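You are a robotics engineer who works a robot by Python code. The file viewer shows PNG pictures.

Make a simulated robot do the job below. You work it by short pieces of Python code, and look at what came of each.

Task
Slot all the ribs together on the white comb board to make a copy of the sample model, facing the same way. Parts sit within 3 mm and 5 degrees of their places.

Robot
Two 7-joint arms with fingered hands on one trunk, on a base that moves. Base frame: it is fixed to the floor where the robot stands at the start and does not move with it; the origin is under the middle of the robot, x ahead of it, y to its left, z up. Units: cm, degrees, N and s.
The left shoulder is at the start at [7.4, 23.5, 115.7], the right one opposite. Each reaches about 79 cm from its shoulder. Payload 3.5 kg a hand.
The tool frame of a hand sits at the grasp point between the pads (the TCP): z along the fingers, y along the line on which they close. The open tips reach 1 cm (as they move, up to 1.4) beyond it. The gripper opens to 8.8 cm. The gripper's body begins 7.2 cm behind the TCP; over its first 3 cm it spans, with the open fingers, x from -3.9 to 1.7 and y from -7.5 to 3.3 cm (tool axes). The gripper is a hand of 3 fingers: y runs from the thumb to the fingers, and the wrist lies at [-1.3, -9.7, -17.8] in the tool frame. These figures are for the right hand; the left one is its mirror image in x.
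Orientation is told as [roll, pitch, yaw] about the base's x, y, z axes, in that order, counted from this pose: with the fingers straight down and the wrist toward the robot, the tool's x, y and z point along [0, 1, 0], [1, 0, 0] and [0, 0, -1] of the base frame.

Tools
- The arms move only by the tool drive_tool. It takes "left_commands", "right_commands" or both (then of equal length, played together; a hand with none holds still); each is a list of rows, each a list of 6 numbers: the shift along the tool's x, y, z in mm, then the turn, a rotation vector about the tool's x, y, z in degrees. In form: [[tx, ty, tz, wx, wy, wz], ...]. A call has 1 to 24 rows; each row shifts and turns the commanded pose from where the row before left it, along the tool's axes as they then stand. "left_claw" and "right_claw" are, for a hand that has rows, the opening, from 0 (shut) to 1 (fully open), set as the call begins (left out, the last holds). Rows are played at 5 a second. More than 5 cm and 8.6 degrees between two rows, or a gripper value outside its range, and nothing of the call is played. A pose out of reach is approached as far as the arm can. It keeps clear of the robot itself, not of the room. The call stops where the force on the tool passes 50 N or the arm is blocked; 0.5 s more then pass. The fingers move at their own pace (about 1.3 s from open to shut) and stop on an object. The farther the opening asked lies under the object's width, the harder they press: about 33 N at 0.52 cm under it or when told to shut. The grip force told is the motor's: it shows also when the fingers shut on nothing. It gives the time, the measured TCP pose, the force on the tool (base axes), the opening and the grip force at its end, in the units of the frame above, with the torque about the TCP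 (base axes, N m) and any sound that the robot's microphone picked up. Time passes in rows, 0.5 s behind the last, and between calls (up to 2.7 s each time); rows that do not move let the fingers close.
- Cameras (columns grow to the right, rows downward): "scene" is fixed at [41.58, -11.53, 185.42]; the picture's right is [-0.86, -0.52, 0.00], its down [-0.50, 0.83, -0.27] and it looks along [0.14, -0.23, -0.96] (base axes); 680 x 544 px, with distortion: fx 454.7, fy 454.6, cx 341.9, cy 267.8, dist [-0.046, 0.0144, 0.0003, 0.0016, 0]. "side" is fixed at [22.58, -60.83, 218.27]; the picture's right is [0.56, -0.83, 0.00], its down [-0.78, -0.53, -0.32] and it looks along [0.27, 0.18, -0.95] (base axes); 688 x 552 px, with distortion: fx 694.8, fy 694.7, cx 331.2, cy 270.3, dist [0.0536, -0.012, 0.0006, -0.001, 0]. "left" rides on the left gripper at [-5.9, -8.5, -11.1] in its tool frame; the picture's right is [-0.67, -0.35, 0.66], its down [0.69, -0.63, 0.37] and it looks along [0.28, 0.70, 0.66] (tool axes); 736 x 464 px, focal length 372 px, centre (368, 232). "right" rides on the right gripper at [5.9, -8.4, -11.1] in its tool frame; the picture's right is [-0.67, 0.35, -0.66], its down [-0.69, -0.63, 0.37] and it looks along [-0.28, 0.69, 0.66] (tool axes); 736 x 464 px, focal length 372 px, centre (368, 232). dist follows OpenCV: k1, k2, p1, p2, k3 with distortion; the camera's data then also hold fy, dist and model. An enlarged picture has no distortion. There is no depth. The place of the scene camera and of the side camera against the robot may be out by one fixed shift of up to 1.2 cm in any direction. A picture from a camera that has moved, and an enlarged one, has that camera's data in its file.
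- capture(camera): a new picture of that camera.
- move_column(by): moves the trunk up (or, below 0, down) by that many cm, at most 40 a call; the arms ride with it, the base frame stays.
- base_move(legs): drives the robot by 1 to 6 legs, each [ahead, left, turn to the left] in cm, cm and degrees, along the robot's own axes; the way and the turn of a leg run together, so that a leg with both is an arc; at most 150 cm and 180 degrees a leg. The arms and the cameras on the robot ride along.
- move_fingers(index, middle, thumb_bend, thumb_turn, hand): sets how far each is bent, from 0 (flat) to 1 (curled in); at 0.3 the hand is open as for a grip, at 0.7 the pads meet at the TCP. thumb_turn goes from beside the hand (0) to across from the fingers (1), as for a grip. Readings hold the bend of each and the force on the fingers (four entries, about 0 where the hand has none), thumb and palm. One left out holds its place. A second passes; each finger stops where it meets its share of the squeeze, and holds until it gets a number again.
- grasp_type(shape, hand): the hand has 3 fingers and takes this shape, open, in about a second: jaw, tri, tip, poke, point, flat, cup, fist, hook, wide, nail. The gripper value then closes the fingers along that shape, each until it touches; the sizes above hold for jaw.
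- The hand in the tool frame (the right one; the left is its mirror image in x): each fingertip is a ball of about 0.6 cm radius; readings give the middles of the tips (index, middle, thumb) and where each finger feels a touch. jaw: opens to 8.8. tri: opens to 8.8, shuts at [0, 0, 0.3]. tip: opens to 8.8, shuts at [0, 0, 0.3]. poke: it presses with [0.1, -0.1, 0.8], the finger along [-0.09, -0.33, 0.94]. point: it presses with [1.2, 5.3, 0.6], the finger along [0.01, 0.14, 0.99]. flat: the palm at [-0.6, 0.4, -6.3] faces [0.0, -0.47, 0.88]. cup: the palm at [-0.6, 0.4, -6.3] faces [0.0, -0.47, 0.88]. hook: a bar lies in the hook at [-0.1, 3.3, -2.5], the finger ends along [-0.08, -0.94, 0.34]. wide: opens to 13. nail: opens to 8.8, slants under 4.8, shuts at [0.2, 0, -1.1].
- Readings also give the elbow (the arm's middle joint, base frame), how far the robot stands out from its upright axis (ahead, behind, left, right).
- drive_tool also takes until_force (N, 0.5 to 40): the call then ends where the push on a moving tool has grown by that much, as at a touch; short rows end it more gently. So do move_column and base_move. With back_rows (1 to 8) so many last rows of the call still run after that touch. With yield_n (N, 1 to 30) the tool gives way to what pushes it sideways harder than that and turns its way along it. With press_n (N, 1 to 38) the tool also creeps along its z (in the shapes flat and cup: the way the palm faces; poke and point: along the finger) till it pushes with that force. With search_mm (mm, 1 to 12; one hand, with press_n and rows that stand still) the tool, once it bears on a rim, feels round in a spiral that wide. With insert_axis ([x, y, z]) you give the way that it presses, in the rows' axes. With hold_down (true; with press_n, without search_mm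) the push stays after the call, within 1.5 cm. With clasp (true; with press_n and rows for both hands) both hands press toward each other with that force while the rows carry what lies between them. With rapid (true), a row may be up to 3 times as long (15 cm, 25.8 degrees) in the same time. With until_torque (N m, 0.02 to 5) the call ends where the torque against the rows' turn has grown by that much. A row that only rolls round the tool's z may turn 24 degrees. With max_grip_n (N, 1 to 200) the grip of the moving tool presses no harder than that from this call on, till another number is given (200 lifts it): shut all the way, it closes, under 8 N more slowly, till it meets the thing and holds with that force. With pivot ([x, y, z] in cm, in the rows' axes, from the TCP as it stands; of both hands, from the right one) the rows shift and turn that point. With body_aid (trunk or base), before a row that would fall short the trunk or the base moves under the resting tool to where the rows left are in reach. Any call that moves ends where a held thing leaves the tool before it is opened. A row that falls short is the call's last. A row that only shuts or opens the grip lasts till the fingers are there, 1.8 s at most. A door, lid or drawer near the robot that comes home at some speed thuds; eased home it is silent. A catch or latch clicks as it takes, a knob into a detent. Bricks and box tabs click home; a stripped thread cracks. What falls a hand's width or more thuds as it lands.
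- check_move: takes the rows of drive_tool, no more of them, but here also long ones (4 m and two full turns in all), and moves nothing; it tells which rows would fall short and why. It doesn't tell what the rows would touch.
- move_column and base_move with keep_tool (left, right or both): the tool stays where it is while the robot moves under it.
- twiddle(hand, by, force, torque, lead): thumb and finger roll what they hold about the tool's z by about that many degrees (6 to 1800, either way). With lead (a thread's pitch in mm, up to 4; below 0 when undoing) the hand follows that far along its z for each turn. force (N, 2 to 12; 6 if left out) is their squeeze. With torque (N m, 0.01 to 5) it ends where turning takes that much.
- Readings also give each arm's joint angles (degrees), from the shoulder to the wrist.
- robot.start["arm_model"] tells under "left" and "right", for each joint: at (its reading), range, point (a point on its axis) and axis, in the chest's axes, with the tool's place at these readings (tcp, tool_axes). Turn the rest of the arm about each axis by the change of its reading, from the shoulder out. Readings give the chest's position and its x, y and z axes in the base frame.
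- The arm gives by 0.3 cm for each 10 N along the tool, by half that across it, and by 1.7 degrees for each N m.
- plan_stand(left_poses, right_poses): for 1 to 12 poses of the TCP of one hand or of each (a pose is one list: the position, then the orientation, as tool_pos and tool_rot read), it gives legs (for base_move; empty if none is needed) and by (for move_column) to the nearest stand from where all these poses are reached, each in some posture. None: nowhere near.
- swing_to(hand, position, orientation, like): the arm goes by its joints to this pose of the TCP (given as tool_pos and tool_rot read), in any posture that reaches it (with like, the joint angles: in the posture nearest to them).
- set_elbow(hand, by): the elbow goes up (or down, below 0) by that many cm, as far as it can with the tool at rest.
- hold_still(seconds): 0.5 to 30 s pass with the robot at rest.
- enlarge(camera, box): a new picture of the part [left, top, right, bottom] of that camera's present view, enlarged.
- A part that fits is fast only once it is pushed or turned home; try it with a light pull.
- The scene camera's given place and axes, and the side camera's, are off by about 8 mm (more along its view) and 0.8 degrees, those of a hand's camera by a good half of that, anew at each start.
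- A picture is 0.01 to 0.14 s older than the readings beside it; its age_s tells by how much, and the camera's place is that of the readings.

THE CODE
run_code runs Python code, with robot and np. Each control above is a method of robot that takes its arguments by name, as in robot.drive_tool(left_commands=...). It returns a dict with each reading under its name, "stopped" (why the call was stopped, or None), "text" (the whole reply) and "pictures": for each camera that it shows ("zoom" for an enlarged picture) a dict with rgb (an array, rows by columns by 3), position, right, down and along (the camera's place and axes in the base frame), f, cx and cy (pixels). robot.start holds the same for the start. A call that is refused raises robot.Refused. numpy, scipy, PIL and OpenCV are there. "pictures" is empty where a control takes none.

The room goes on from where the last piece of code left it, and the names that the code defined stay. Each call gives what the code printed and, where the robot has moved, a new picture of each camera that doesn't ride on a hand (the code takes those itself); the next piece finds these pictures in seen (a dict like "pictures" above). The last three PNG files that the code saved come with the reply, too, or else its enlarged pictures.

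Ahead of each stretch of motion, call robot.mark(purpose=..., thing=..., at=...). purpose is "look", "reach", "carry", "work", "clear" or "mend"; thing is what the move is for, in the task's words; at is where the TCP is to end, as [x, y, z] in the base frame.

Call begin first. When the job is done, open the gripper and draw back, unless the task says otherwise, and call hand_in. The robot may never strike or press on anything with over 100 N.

Request:
begin()

```text
The code runs in /workdir/runs/start0.
clock: 0.0
left_tool_pos: [53.74, 20.37, 110.95]
left_tool_rot: [0.1, 0.2, 0.2]
left_ft_force: [0.4, 0.3, 0.7]
left_moment: [0.0, 0.02, 0.02]
left_width: 8.77
left_gripper_force: 0.1
left_shape: jaw
left_bend: [0.3, 0.3, 0.3, 0.97]
left_finger forces: [0.0, 0.0, 0.1, 0.0, 0.0, 0.0]
left_fingertips: [[-0.55, 4.93, 0.18], [0.94, 4.99, 0.27], [0.03, -5.04, 0.13]]
left_joint angles: [81.8, 65.4, -42.7, 109.5, 104.8, -113.4, 94.3]
left_elbow: [29.52, 43.98, 118.27]
right_tool_pos: [43.25, -15.9, 111.13]
right_tool_rot: [0.1, 0.1, 0.0]
right_ft_force: [0.5, -0.4, 0.0]
right_moment: [0.0, 0.02, 0.04]
right_width: 8.75
right_gripper_force: 0.1
right_shape: jaw
right_bend: [0.3, 0.3, 0.3, 0.97]
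right_finger forces: [0.0, 0.1, 0.0, 0.0, 0.1, 0.1]
right_fingertips: [[0.49, 4.95, 0.23], [-0.86, 5.07, 0.3], [-0.08, -5.04, 0.09]]
right_joint angles: [106.9, 76.3, -68.9, 131.7, -131.7, 102.4, -130.4]
right_elbow: [25.97, -44.86, 127.29]
trunk travel left (down, up): [-22.5, 23.0]
robot x, y, heading: [-0.01, 0.39, -0.4]
stands out: [60.0, 23.0, 51.2, 51.2]
chest position: [1.6, 0.01, 114.79]
chest axes: [[0.9897, 0.0, -0.1429], [0.0, 1.0, -0.0001], [0.1429, 0.0001, 0.9897]]
at 0 s; pictures: scene, side
```

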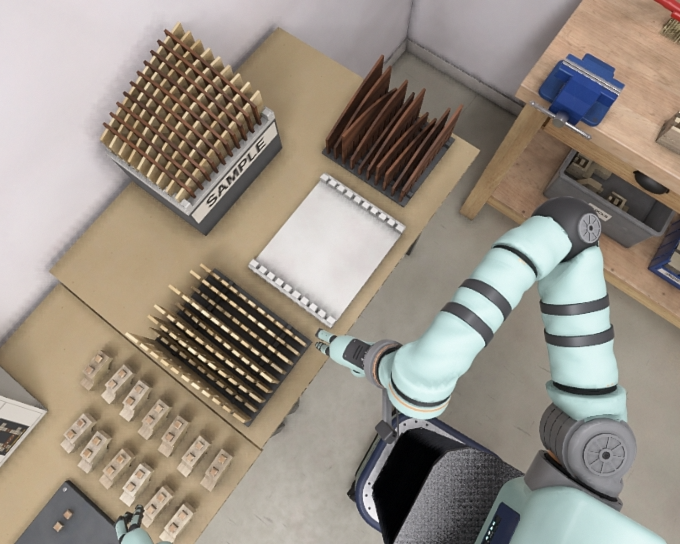

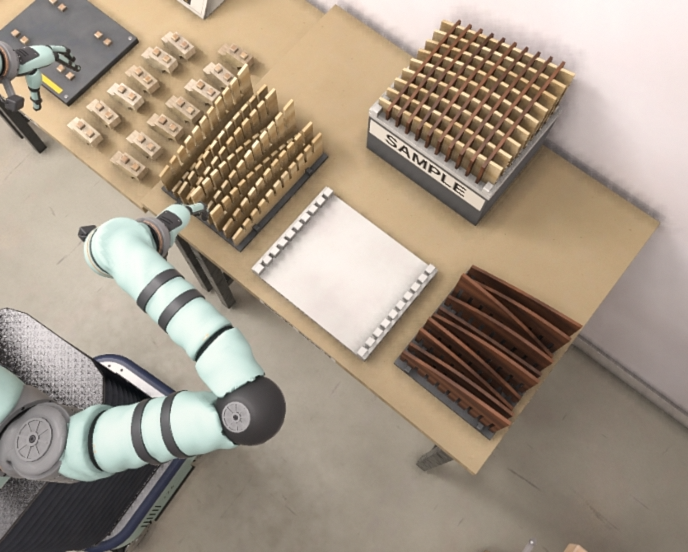

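```python
import numpy as np, cv2, json
from PIL import Image
print(robot.start.keys())
print(robot.start['arm_model'])
for k,v in robot.start['pictures'].items():
    print(k,{a:b for a,b in v.items() if a!='rgb'})
def save(p,name):
    Image.fromarray(np.asarray(p['rgb'] if isinstance(p,dict) else p).astype(np.uint8)).save(name)
Z={}
def zoom(cam,box,name):
    r=robot.enlarge(camera=cam,box=box)
    p=r['pictures']['zoom']; Z[name]=p; save(p,name+'.png'); 
    print(name,p['rgb'].shape,{a:b for a,b in p.items() if a!='rgb'})
    return p
zoom('side',[355,5,590,235],'side_sample')
zoom('side',[145,50,340,260],'side_light')
zoom('side',[385,255,595,445],'side_dark')
```

```text
dict_keys(['stopped', 'text', 'clock', 'left_tool_pos', 'left_tool_rot', 'left_ft_force', 'left_moment', 'left_width', 'left_gripper_force', 'left_shape', 'left_bend', 'left_finger forces', 'left_fingertips', 'left_joint angles', 'left_elbow', 'right_tool_pos', 'right_tool_rot', 'right_ft_force', 'right_moment', 'right_width', 'right_gripper_force', 'right_shape', 'right_bend', 'right_finger forces', 'right_fingertips', 'right_joint angles', 'right_elbow', 'trunk travel left (down, up)', 'robot x, y, heading', 'stands out', 'chest position', 'chest axes', 'pictures', 'arm_model'])
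{'left': {'at': [81.79, 65.44, -42.72, 109.55, 104.83, -113.44, 94.29], 'range': [[-66.0, 170.0], [-23.0, 147.0], [-147.0, 147.0], [2.0, 144.0], [-164.0, 164.0], [-164.0, 164.0], [-172.0, 172.0]], 'point': [[3.62, 17.29, 0.08], [5.58, 23.53, 1.72], [11.53, 30.22, 2.91], [27.16, 44.03, 7.12], [32.73, 37.79, 11.81], [39.52, 21.52, 20.0], [43.43, 21.52, 16.13]], 'axis': [[0.001, -0.9553, -0.2956], [0.1397, -0.2926, 0.946], [-0.6586, -0.7409, -0.1318], [0.4484, -0.2457, -0.8594], [-0.3492, 0.837, -0.4214], [-0.9628, 0.0637, -0.2626], [-0.7112, -0.0003, 0.703]], 'slides': [False, False, False, False, False, False, False], 'tcp': [51.68, 20.25, 3.81], 'tool_axes': [[-0.0009, 1.0, -0.0005], [0.9894, 0.001, 0.145], [0.145, -0.0004, -0.9894]]}, 'right': {'at': [106.93, 76.32, -68.89, 131.73, -131.71, 102.41, -130.4], 'range': [[-66.0, 170.0], [-23.0, 147.0], [-147.0, 147.0], [2.0, 144.0], [-164.0, 164.0], [-164.0, 164.0], [-172.0, 172.0]], 'point': [[3.62, -17.31, 0.08], [5.52, -23.29, 2.54], [9.94, -30.3, 6.14], [22.16, -44.84, 15.72], [26.01, -36.29, 17.76], [29.25, -17.14, 18.6], [33.16, -17.14, 14.73]], 'axis': [[-0.0009, -0.9554, 0.2954], [0.2942, -0.2826, -0.913], [0.4896, -0.7759, 0.3979], [-0.57, 0.0606, 0.8194], [0.1665, 0.9851, 0.043], [-0.1083, 0.5619, -0.8201], [0.711, 0.0009, -0.7032]], 'slides': [False, False, False, False, False, False, False], 'tcp': [41.41, -15.86, 2.41], 'tool_axes': [[-0.0004, 1.0, 0.0008], [0.9895, 0.0003, 0.1446], [0.1446, 0.0009, -0.9895]]}}
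scene {'position': array([ 41.58, -11.53, 185.42]), 'right': array([-0.857 , -0.5154,  0.    ]), 'down': array([-0.4964,  0.8254, -0.269 ]), 'along': array([ 0.1386, -0.2305, -0.9631]), 'f': 454.7, 'cx': 341.9, 'cy': 267.8, 'fy': 454.6, 'dist': array([-0.046 ,  0.0144,  0.0003,  0.0016,  0.    ]), 'model': 'radial', 'age_s': 0.118}
right {'position': array([ 34.79,  -9.86, 122.16]), 'right': array([ 0.3492, -0.6699,  0.6552]), 'down': array([-0.6302, -0.6854, -0.3648]), 'along': array([ 0.6934, -0.2856, -0.6615]), 'f': 371.9, 'cx': 368.0, 'cy': 232.0, 'age_s': 0.038}
left {'position': array([ 45.28,  14.51, 121.95]), 'right': array([-0.3486, -0.6706, -0.6548]), 'down': array([-0.6296,  0.6851, -0.3663]), 'along': array([ 0.6942,  0.2846, -0.6611]), 'f': 371.9, 'cx': 368.0, 'cy': 232.0, 'age_s': 0.025}
side {'position': array([ 22.58, -60.83, 218.27]), 'right': array([ 0.5603, -0.8283,  0.    ]), 'down': array([-0.7835, -0.53  , -0.3243]), 'along': array([ 0.2686,  0.1817, -0.9459]), 'f': 694.8, 'cx': 331.2, 'cy': 270.3, 'fy': 694.7, 'dist': array([ 0.0536, -0.012 ,  0.0006, -0.001 ,  0.    ]), 'model': 'radial', 'age_s': 0.093}
side_sample (548, 688, 3) {'position': array([ 22.58, -60.83, 218.27]), 'right': array([ 0.5603, -0.8283,  0.    ]), 'down': array([-0.7835, -0.53  , -0.3243]), 'along': array([ 0.2686,  0.1817, -0.9459]), 'f': 1666.4, 'cx': 6.9, 'cy': 632.1, 'age_s': 0.093}
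side_light (548, 688, 3) {'position': array([ 22.58, -60.83, 218.27]), 'right': array([ 0.5603, -0.8283,  0.    ]), 'down': array([-0.7835, -0.53  , -0.3243]), 'along': array([ 0.2686,  0.1817, -0.9459]), 'f': 1821.0, 'cx': 575.3, 'cy': 574.7, 'age_s': 0.093}
side_dark (548, 688, 3) {'position': array([ 22.58, -60.83, 218.27]), 'right': array([ 0.5603, -0.8283,  0.    ]), 'down': array([-0.7835, -0.53  , -0.3243]), 'along': array([ 0.2686,  0.1817, -0.9459]), 'f': 2010.7, 'cx': -113.1, 'cy': 44.1, 'age_s': 0.093}
at 0 s; pictures: side_sample.png, side_light.png, side_dark.png
```

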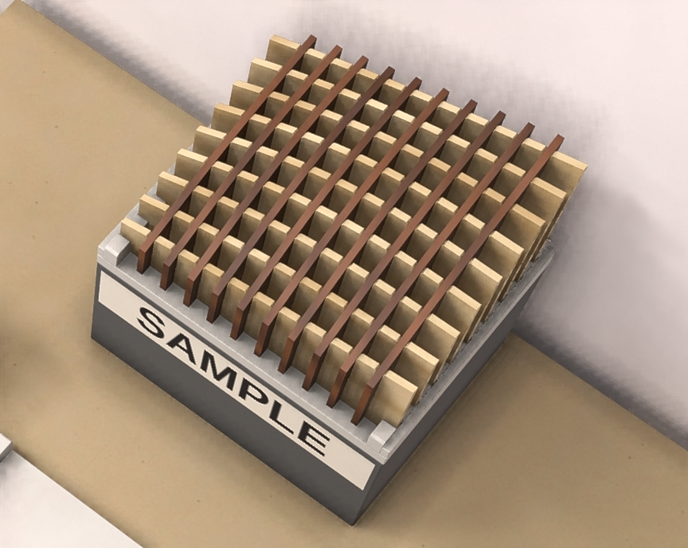

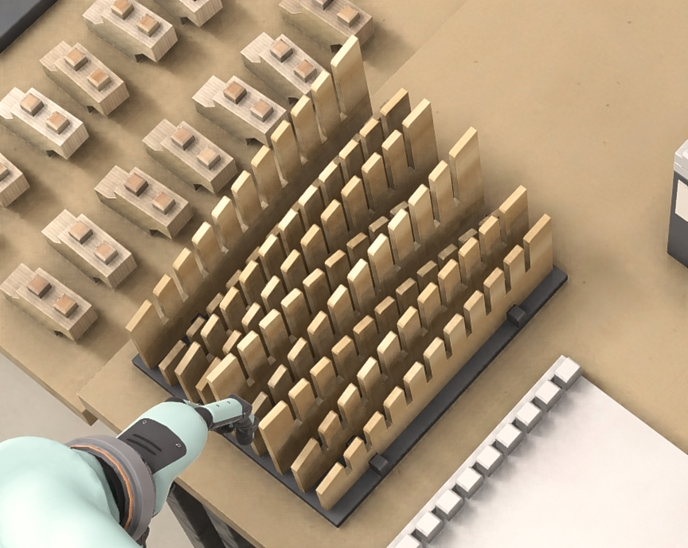

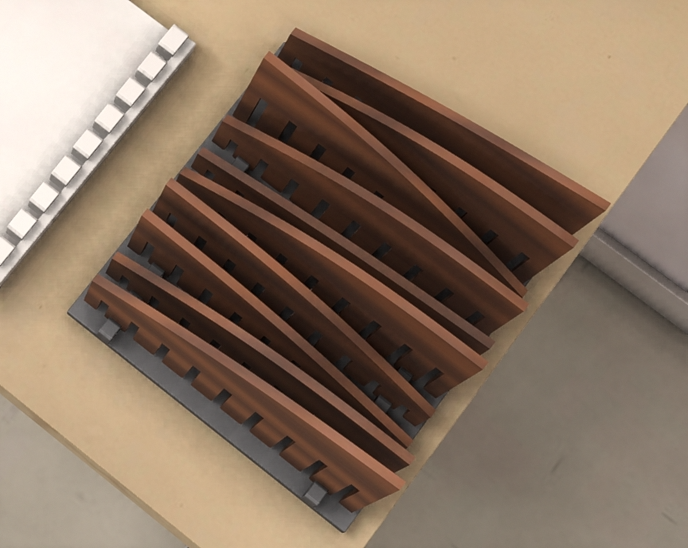

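```python
zoom('scene',[85,15,300,240],'scene_sample')
zoom('scene',[110,250,330,435],'scene_light')
zoom('scene',[305,45,480,215],'scene_dark')
```

```text
scene_sample (545, 680, 3) {'position': array([ 41.58, -11.53, 185.42]), 'right': array([-0.857 , -0.5154,  0.    ]), 'down': array([-0.4964,  0.8254, -0.269 ]), 'along': array([ 0.1386, -0.2305, -0.9631]), 'f': 1068.9, 'cx': 699.9, 'cy': 610.7, 'age_s': 0.118}
scene_light (545, 680, 3) {'position': array([ 41.58, -11.53, 185.42]), 'right': array([-0.857 , -0.5154,  0.    ]), 'down': array([-0.4964,  0.8254, -0.269 ]), 'along': array([ 0.1386, -0.2305, -0.9631]), 'f': 1316.6, 'cx': 699.5, 'cy': 52.2, 'age_s': 0.118}
scene_dark (545, 680, 3) {'position': array([ 41.58, -11.53, 185.42]), 'right': array([-0.857 , -0.5154,  0.    ]), 'down': array([-0.4964,  0.8254, -0.269 ]), 'along': array([ 0.1386, -0.2305, -0.9631]), 'f': 1432.8, 'cx': 178.9, 'cy': 711.7, 'age_s': 0.118}
at 0 s; pictures: scene_sample.png, scene_light.png, scene_dark.png
```

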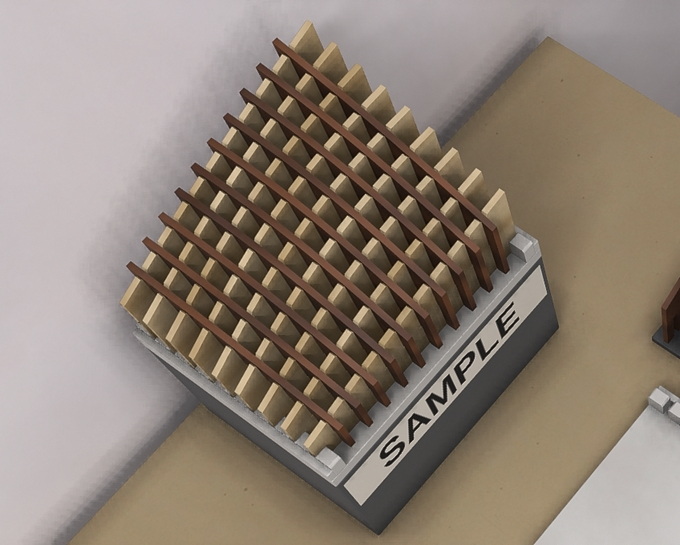

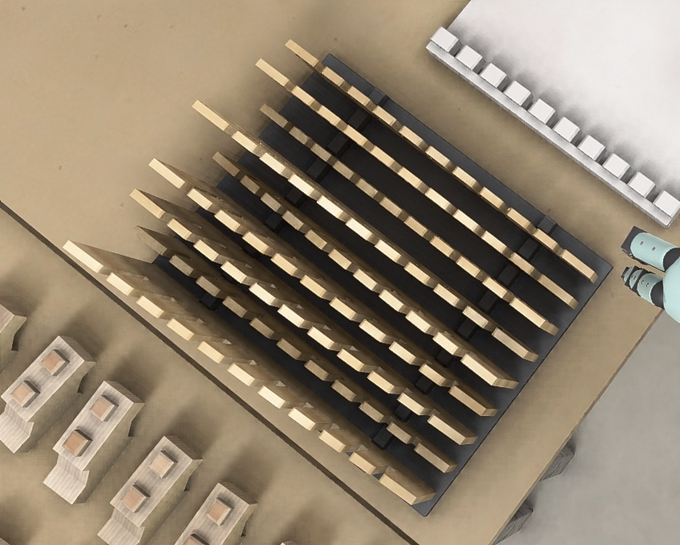

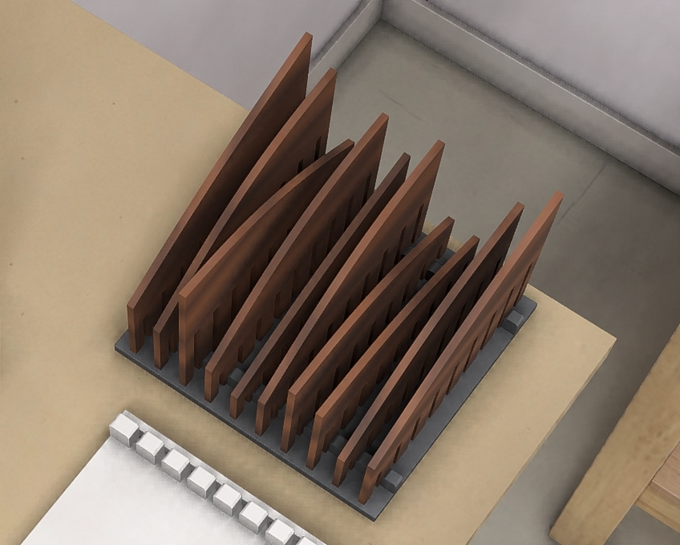

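```python
zoom('side',[240,175,450,370],'side_board')
zoom('scene',[235,160,420,335],'scene_board')
r=robot.capture(camera='right'); Z['r0']=r['pictures']['right']; 
r=robot.capture(camera='left'); Z['l0']=r['pictures']['left']; 
save(np.vstack([Z['r0']['rgb'],Z['l0']['rgb']]),'hands0.png')
```

```text
side_board (548, 688, 3) {'position': array([ 22.58, -60.83, 218.27]), 'right': array([ 0.5603, -0.8283,  0.    ]), 'down': array([-0.7835, -0.53  , -0.3243]), 'along': array([ 0.2686,  0.1817, -0.9459]), 'f': 1953.9, 'cx': 305.1, 'cy': 267.7, 'age_s': 0.093}
scene_board (545, 680, 3) {'position': array([ 41.58, -11.53, 185.42]), 'right': array([-0.857 , -0.5154,  0.    ]), 'down': array([-0.4964,  0.8254, -0.269 ]), 'along': array([ 0.1386, -0.2305, -0.9631]), 'f': 1408.8, 'cx': 385.3, 'cy': 336.0, 'age_s': 0.118}
at 0 s; pictures: side_board.png, scene_board.png, hands0.png
```

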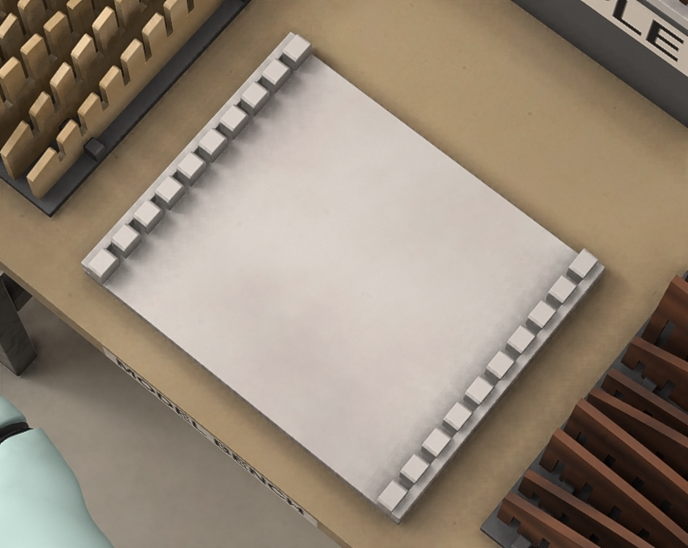

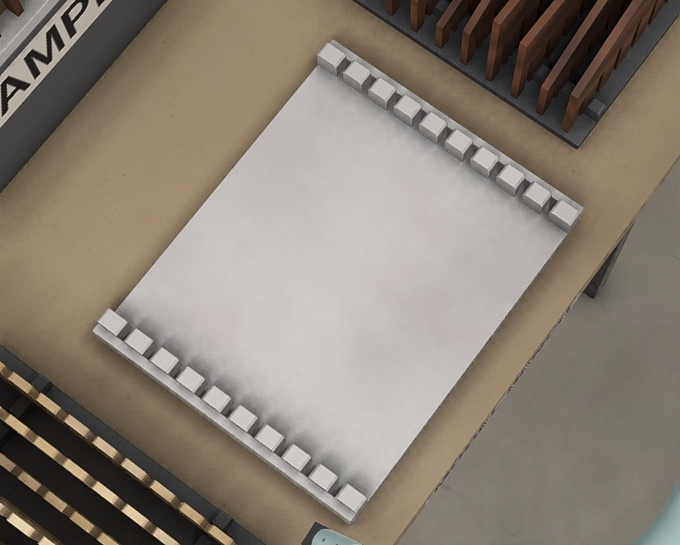

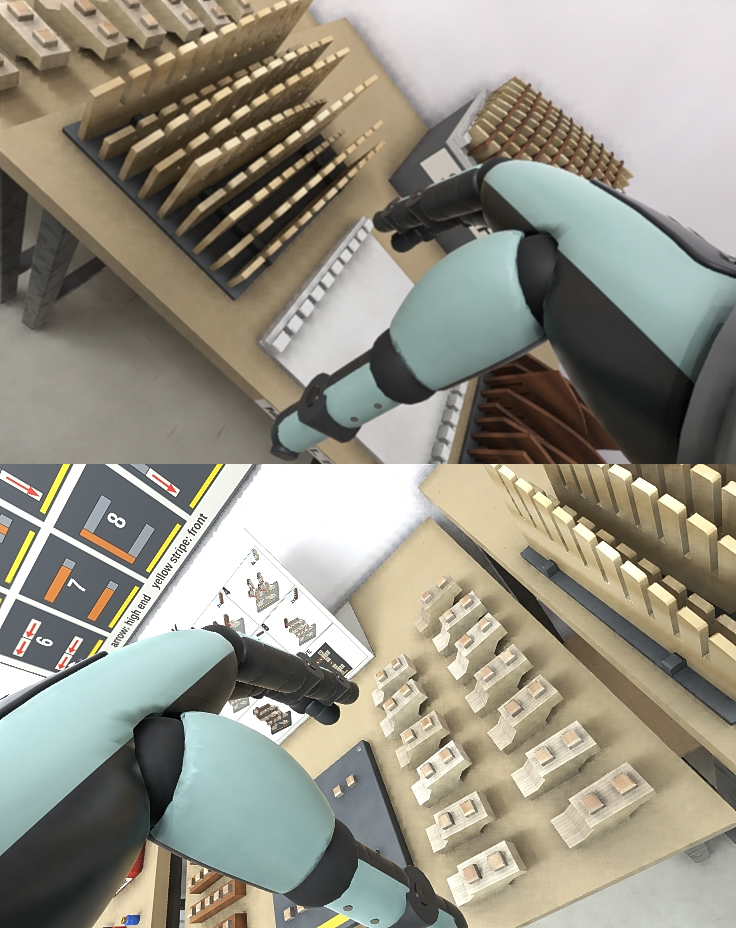

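```python
import time, pickle, os
print(os.getcwd())
def mosaic(cam,box,scale=5.0,F0=None):
    # tiles of the present view, stitched in one pinhole picture
    W,H={'scene':(680,544),'side':(688,552),'left':(736,464),'right':(736,464)}[cam]
    tw,th=W/scale,H/scale
    tiles=[]
    nx=max(1,int(np.ceil((box[2]-box[0]-tw)/(tw*0.85)))+1); ny=max(1,int(np.ceil((box[3]-box[1]-th)/(th*0.85)))+1)
    for y in np.linspace(box[1],max(box[1],box[3]-th),ny):
        for x in np.linspace(box[0],max(box[0],box[2]-tw),nx):
            b=[int(x),int(y),int(min(W,x+tw)),int(min(H,y+th))]
            tiles.append(robot.enlarge(camera=cam,box=b)['pictures']['zoom'])
    f=float(np.mean([t['f'] for t in tiles]))
    xs=[];ys=[]
    for t in tiles:
        h,w=t['rgb'].shape[:2]
        xs+=[(0-t['cx'])/t['f']*f,(w-t['cx'])/t['f']*f]; ys+=[(0-t['cy'])/t['f']*f,(h-t['cy'])/t['f']*f]
    cx,cy=-np.floor(min(xs)),-np.floor(min(ys)); w,h=int(max(xs)+cx),int(max(ys)+cy)
    acc=np.zeros((h,w,3),np.float32); ws=np.zeros((h,w),np.float32)
    for t in tiles:
        s=f/t['f']; M=np.array([[s,0,cx-s*t['cx']],[0,s,cy-s*t['cy']]])
        hh,ww=t['rgb'].shape[:2]
        wx=np.minimum(np.arange(ww),np.arange(ww)[::-1]); wy=np.minimum(np.arange(hh),np.arange(hh)[::-1])
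        wt=np.clip(np.minimum(wx[None,:],wy[:,None])-2,0,40).astype(np.float32)
        a=cv2.warpAffine(t['rgb'].astype(np.float32),M,(w,h),flags=cv2.INTER_CUBIC); k=cv2.warpAffine(wt,M,(w,h))
        acc+=a*k[...,None]; ws+=k
    img=np.clip(acc/np.maximum(ws,1e-6)[...,None],0,255).astype(np.uint8)
    p={k:tiles[0][k] for k in ('position','right','down','along')}; p.update(rgb=img,f=f,cx=cx,cy=cy,cam=cam)
    return p
t=time.time()
M={}
M['side']=mosaic('side',[130,5,610,460],5.5)
M['scene']=mosaic('scene',[80,10,490,450],5.5)
print(time.time()-t,[ (M[k]['rgb'].shape,M[k]['f'],M[k]['cx'],M[k]['cy']) for k in M])
pickle.dump(M,open('M0.pkl','wb'))
for k in M: save(M[k],'mos_'+k+'.png')
```

```text
/workdir/runs/start0
74.42994832992554 [((2468, 2614, 3), 3788.6699999999996, np.float64(1099.0), np.float64(1438.0)), ((2434, 2266, 3), 2450.820833333333, np.float64(1455.0), np.float64(1430.0))]
at 0 s; pictures: none, as the robot has not moved
```

View /workdir/runs/start0/mos_side.png

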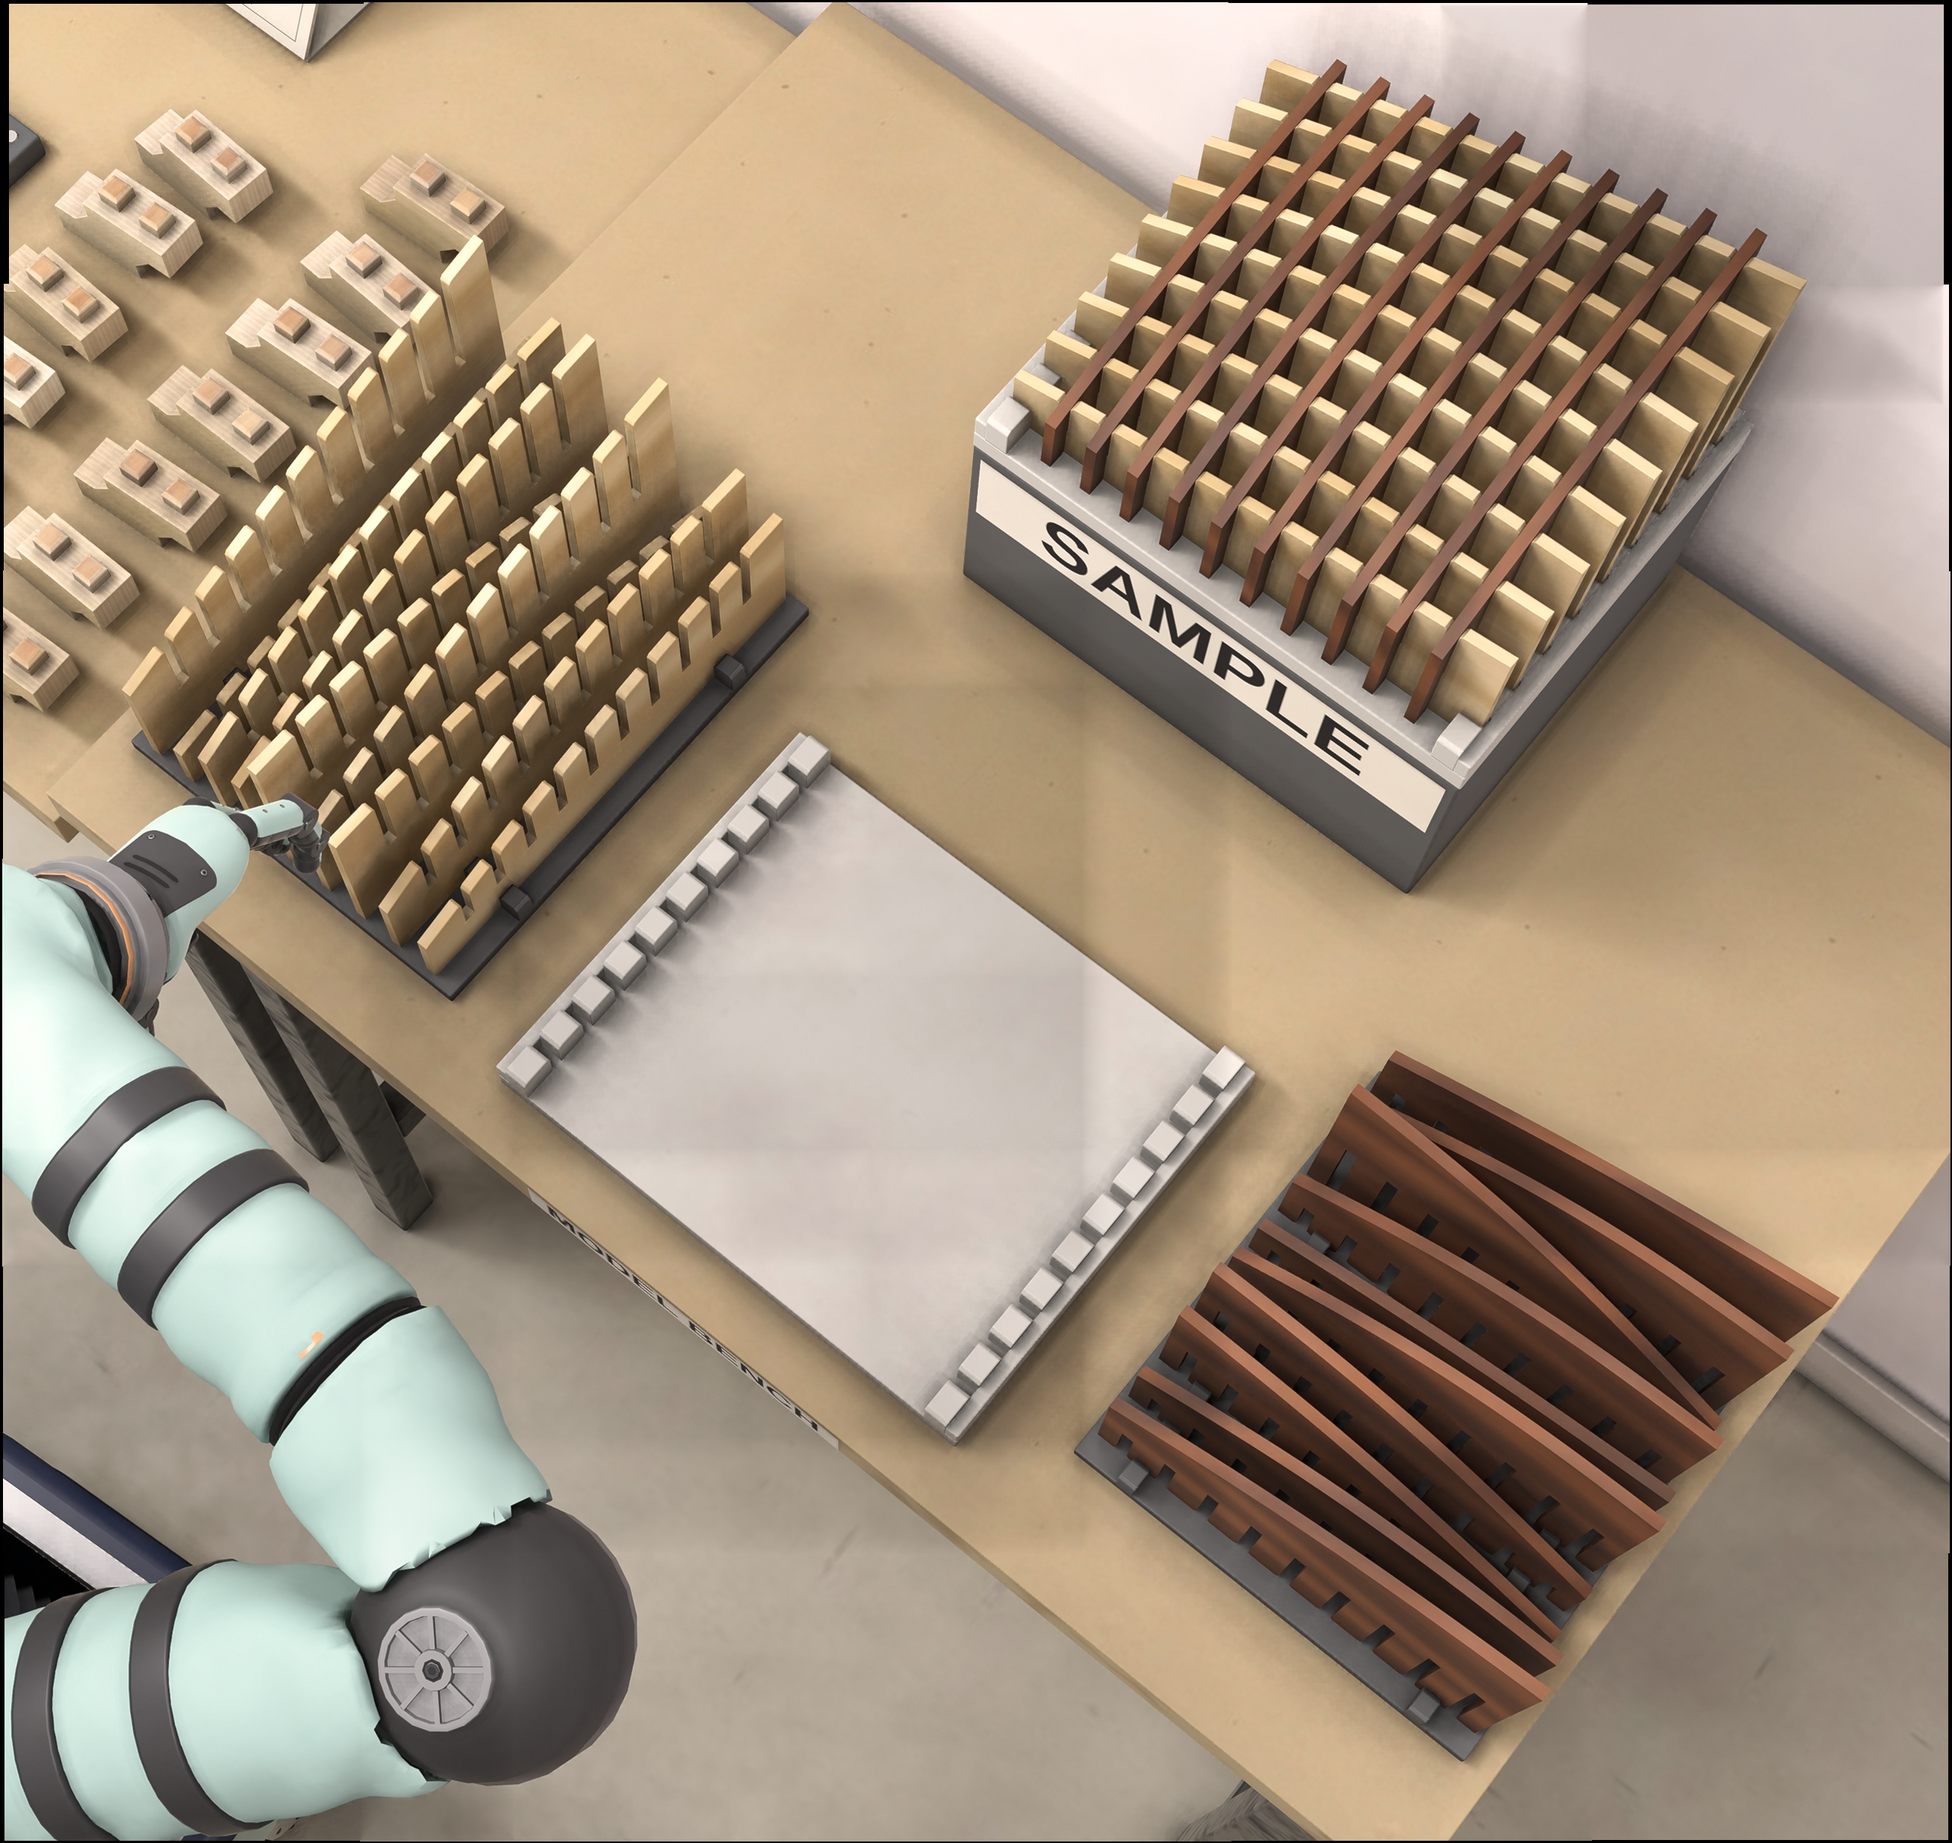

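View /workdir/runs/start0/mos_scene.png

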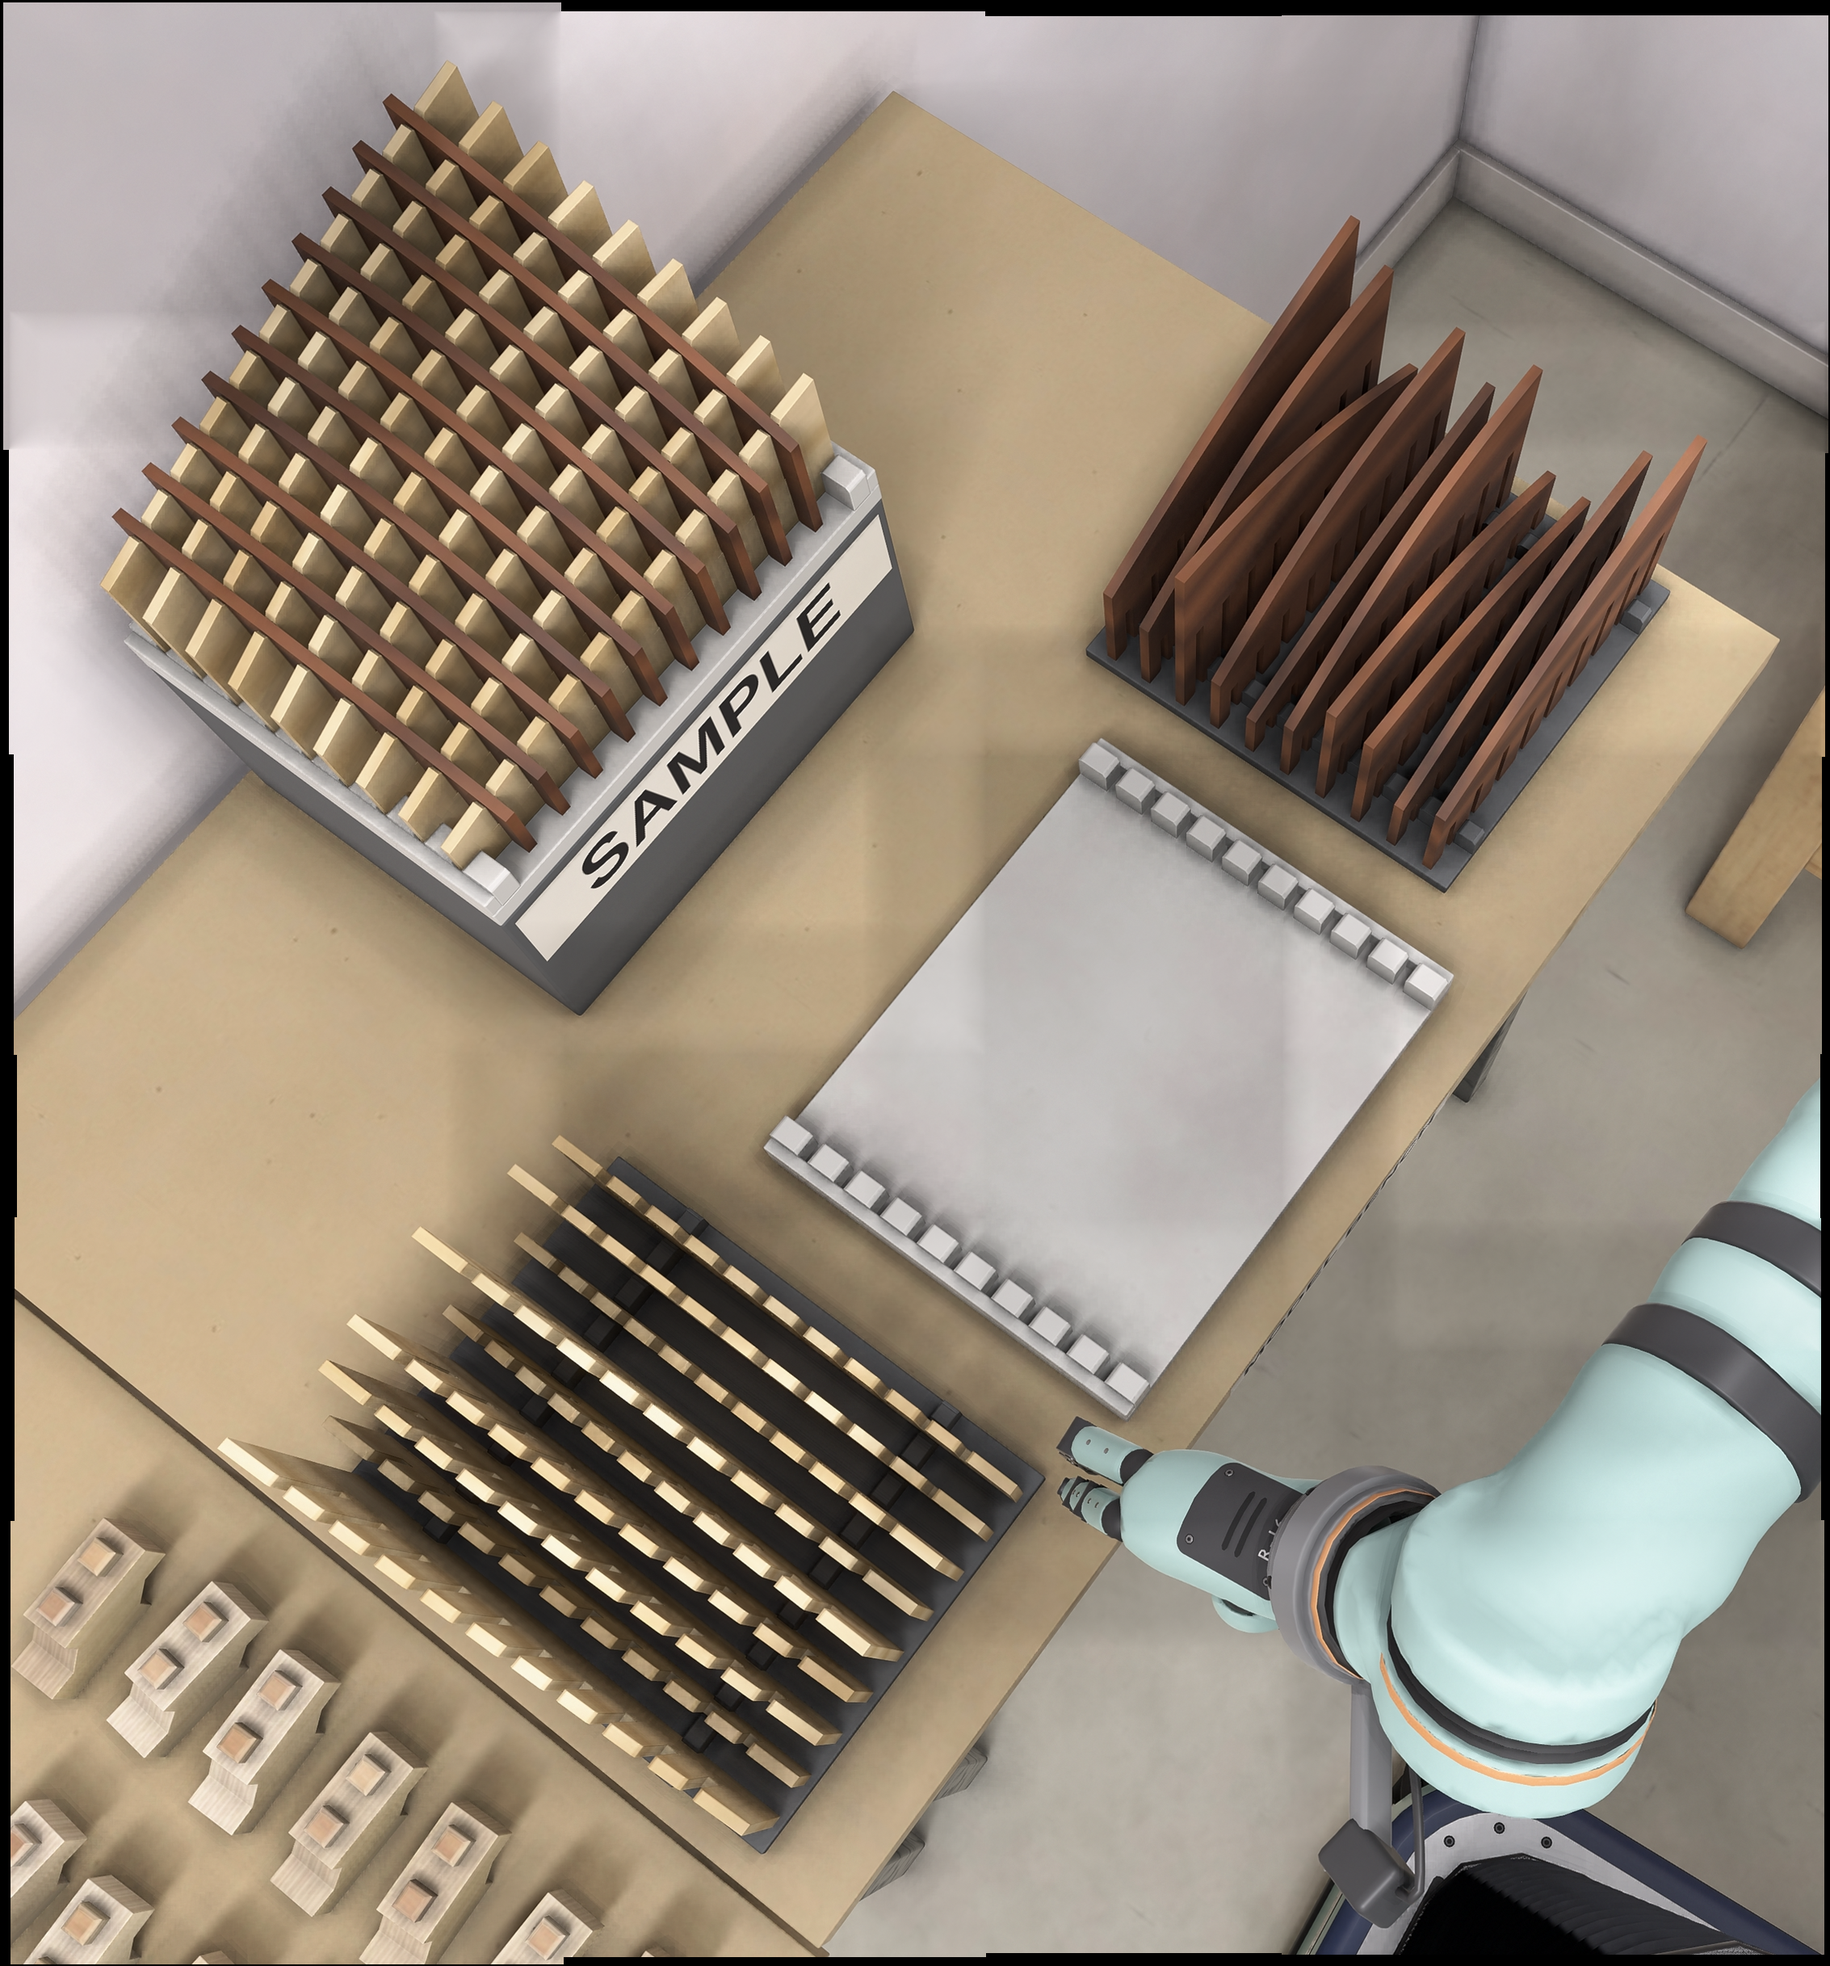

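```python
from scipy.spatial.transform import Rotation as Rot
from scipy.optimize import least_squares
def camR(p): 
    R=np.array([p['right'],p['down'],p['along']],float); u,s,v=np.linalg.svd(R); return u@v
def proj(p,X):
    X=np.asarray(X,float); q=(X-p['position'])@camR(p).T
    return np.stack([p['f']*q[...,0]/q[...,2]+p['cx'],p['f']*q[...,1]/q[...,2]+p['cy']],-1)
def ray(p,uv):
    d=np.array([(uv[0]-p['cx'])/p['f'],(uv[1]-p['cy'])/p['f'],1.0])@camR(p); return d/np.linalg.norm(d)
def tri(ps,uvs):
    A=np.zeros((3,3));b=np.zeros(3)
    for p,uv in zip(ps,uvs):
        d=ray(p,uv);P=np.eye(3)-np.outer(d,d);A+=P;b+=P@p['position']
    X=np.linalg.solve(A,b)
    return X,[np.round(proj(p,X)-uv,1) for p,uv in zip(ps,uvs)]
def onz(p,uv,z):
    d=ray(p,uv); return p['position']+d*(z-p['position'][2])/d[2]
ks,kc=2614/1987,2266/1851
pts={'b_nearleft':((506,1086),(1140,1434)),'b_farleft':((818,746),(772,1160)),'b_farright':((1277,1093),(1114,746)),'b_nearright':((972,1466),(1470,987)),
'tab_farright':None,'dr_nearleft':((1094,1476),(1462,899)),'dr_nearright':((1490,1790),(1690,597)),'lr_nearright':((460,1016),(1056,1494)),'lr_farright':((823,621),(626,1170)),'lr_nearleft':((135,755),(772,1873)),
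'sam_bl':((981,583),(587,1026)),'sam_br':((1433,908),(924,637)),'lab_tl':((998,468),(521,935)),'lab_bl':((994,520),(553,971)),'lab_tr':((1471,803),(888,520)),'lab_br':((1452,847),(902,574)),
'tab_nearleft':((49,811),(832,1970)),'samtop':((1838,287),(453,61)),'samtop2':((1294,60),(103,591))}
for k,v in pts.items():
    if v is None: continue
    X,e=tri([M['side'],M['scene']],[np.array(v[0])*ks,np.array(v[1])*kc]); print(k,X.round(2),e)
def crop(p,box,name,s=2,grid=50,lines=None,dots=None):
    x0,y0,x1,y1=[int(v) for v in box]
    im=p['rgb']; H,W=im.shape[:2]
    Mx=np.array([[s,0,(-x0+0.5)*s-0.5],[0,s,(-y0+0.5)*s-0.5]],float)
    o=cv2.warpAffine(im,Mx,(int((x1-x0)*s),int((y1-y0)*s)),flags=cv2.INTER_CUBIC if s>=1 else cv2.INTER_AREA)
    T=lambda uv:(int(round(((uv[0]-x0+0.5)*s-0.5)*16)),int(round(((uv[1]-y0+0.5)*s-0.5)*16)))
    if grid:
        for x in range((x0//grid+1)*grid,x1,grid):
            X=T((x,0))[0]//16; cv2.line(o,(X,0),(X,8),(255,0,0),1); cv2.putText(o,str(x),(X-14,20),0,0.38,(255,0,0),1)
            for y in range((y0//grid+1)*grid,y1,grid): cv2.circle(o,T((x,y)),20,(0,0,255),-1,shift=4)
        for y in range((y0//grid+1)*grid,y1,grid):
            Y=T((0,y))[1]//16; cv2.line(o,(0,Y),(8,Y),(255,0,0),1); cv2.putText(o,str(y),(10,Y+4),0,0.38,(255,0,0),1)
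    for L in (lines or []):
        col=L[2] if len(L)>2 else (0,255,0)
        cv2.line(o,T(L[0]),T(L[1]),col,1,cv2.LINE_AA,4)
    for d in (dots if dots is not None else []): cv2.circle(o,T(d),32,(255,0,0),-1,cv2.LINE_AA,4)
    if name: save(o,name)
    return o
a=crop(M['side'],[640,1300,860,1500],None,3); b=crop(M['side'],[1190,1780,1410,1980],None,3)
c=crop(M['scene'],[1290,1600,1510,1800],None,3); d=crop(M['scene'],[1640,1100,1860,1300],None,3)
save(np.vstack([np.hstack([a,b]),np.hstack([c,d])]),'c.png')
```

```text
b_nearleft [ 50.99 -22.26  87.21] [array([-4.9,  3.9]), array([-3.7, -4.3])]
b_farleft [ 74.44 -24.53  86.95] [array([-3.5,  4.2]), array([-3.8, -3.4])]
b_farright [ 71.49 -53.24  87.39] [array([-2.5,  3. ]), array([-2.3, -2.2])]
b_nearright [ 48.22 -51.03  87.26] [array([-1.1,  1. ]), array([-0.8, -0.9])]
dr_nearleft [ 51.21 -55.86  85.76] [array([-3. ,  2.8]), array([-2.2, -2.4])]
dr_nearright [ 49.05 -78.17  86.22] [array([-2.8,  2.8]), array([-2. , -2.1])]
lr_nearright [ 53.11 -17.74  85.47] [array([-3.4,  2.7]), array([-2.6, -3. ])]
lr_farright [ 81.07 -20.36  85.52] [array([-2.8,  3.7]), array([-3.3, -2.8])]
lr_nearleft [55.12  4.16 85.89] [array([-3.8,  2.7]), array([-2.8, -3.7])]
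sam_bl [ 87.63 -25.82  85.14] [array([-3.1,  4.5]), array([-4. , -3.1])]
sam_br [ 84.98 -54.5   85.09] [array([-3.7,  5. ]), array([-3.9, -3.5])]
lab_tl [ 87.51 -26.23  97.03] [array([-2.5,  4.1]), array([-3.8, -2.8])]
lab_bl [ 87.51 -26.3   92.22] [array([-2.6,  4.1]), array([-3.7, -2.8])]
lab_tr [ 84.85 -53.9   97.21] [array([-2.7,  4. ]), array([-3.1, -2.8])]
lab_br [ 84.94 -54.    92.13] [array([-3.1,  4.4]), array([-3.5, -3.1])]
tab_nearleft [50.48  6.44 84.67] [array([-5. ,  3.1]), array([-3.4, -4.9])]
samtop [106.36 -55.72 113.15] [array([-2. ,  4.1]), array([-3.4, -2.8])]
samtop2 [108.68 -28.46 106.12] [array([-2.3,  5.9]), array([-5.8, -3.5])]
at 0 s; pictures: c.png
```

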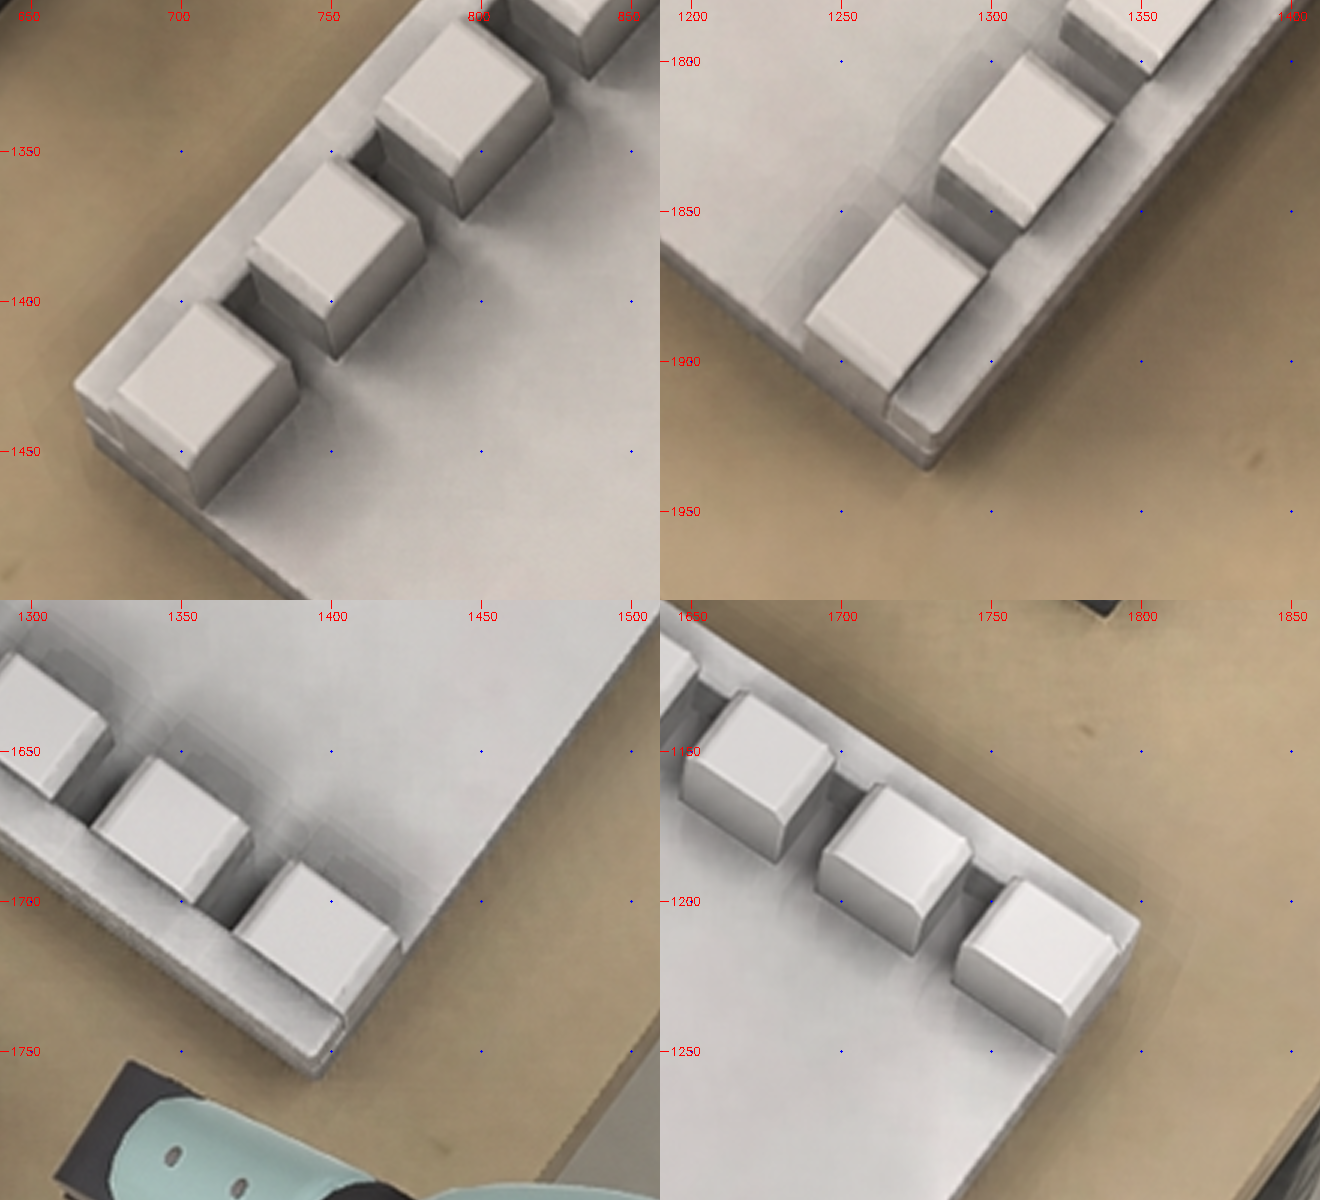

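```python
M['right']=mosaic('right',[40,0,640,464],3.0)
M['left']=mosaic('left',[400,0,736,330],3.0)
for k in ('right','left'):
    save(M[k],'mos_'+k+'.png'); print(M[k]['rgb'].shape,{a:b for a,b in M[k].items() if a!='rgb'})
pickle.dump(M,open('M0.pkl','wb'))
print(robot.start['text'][:200])
print({k:robot.start[k] for k in ('left_tool_pos','left_tool_rot','right_tool_pos','right_tool_rot')})
print([m for m in dir(robot) if not m.startswith('_')])
print(os.cpu_count())
```

```text
(1391, 1800, 3) {'position': array([ 34.79,  -9.86, 122.16]), 'right': array([ 0.3492, -0.6699,  0.6552]), 'down': array([-0.6302, -0.6854, -0.3648]), 'along': array([ 0.6934, -0.2856, -0.6615]), 'f': 1115.05, 'cx': np.float64(985.0), 'cy': np.float64(696.0), 'cam': 'right'}
(988, 1007, 3) {'position': array([ 45.28,  14.51, 121.95]), 'right': array([-0.3486, -0.6706, -0.6548]), 'down': array([-0.6296,  0.6851, -0.3663]), 'along': array([ 0.6942,  0.2846, -0.6611]), 'f': 1113.6499999999999, 'cx': np.float64(-94.0), 'cy': np.float64(695.0), 'cam': 'left'}
clock: 0.0
left_tool_pos: [53.74, 20.37, 110.95]
left_tool_rot: [0.1, 0.2, 0.2]
left_ft_force: [0.4, 0.3, 0.7]
left_moment: [0.0, 0.02, 0.02]
left_width: 8.77
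left_gripper_force: 0.1
left_shape: jaw
l
{'left_tool_pos': [53.74, 20.37, 110.95], 'left_tool_rot': [0.1, 0.2, 0.2], 'right_tool_pos': [43.25, -15.9, 111.13], 'right_tool_rot': [0.1, 0.1, 0.0]}
['Refused', 'start']
2
at 0 s; pictures: mos_right.png, mos_left.png
```

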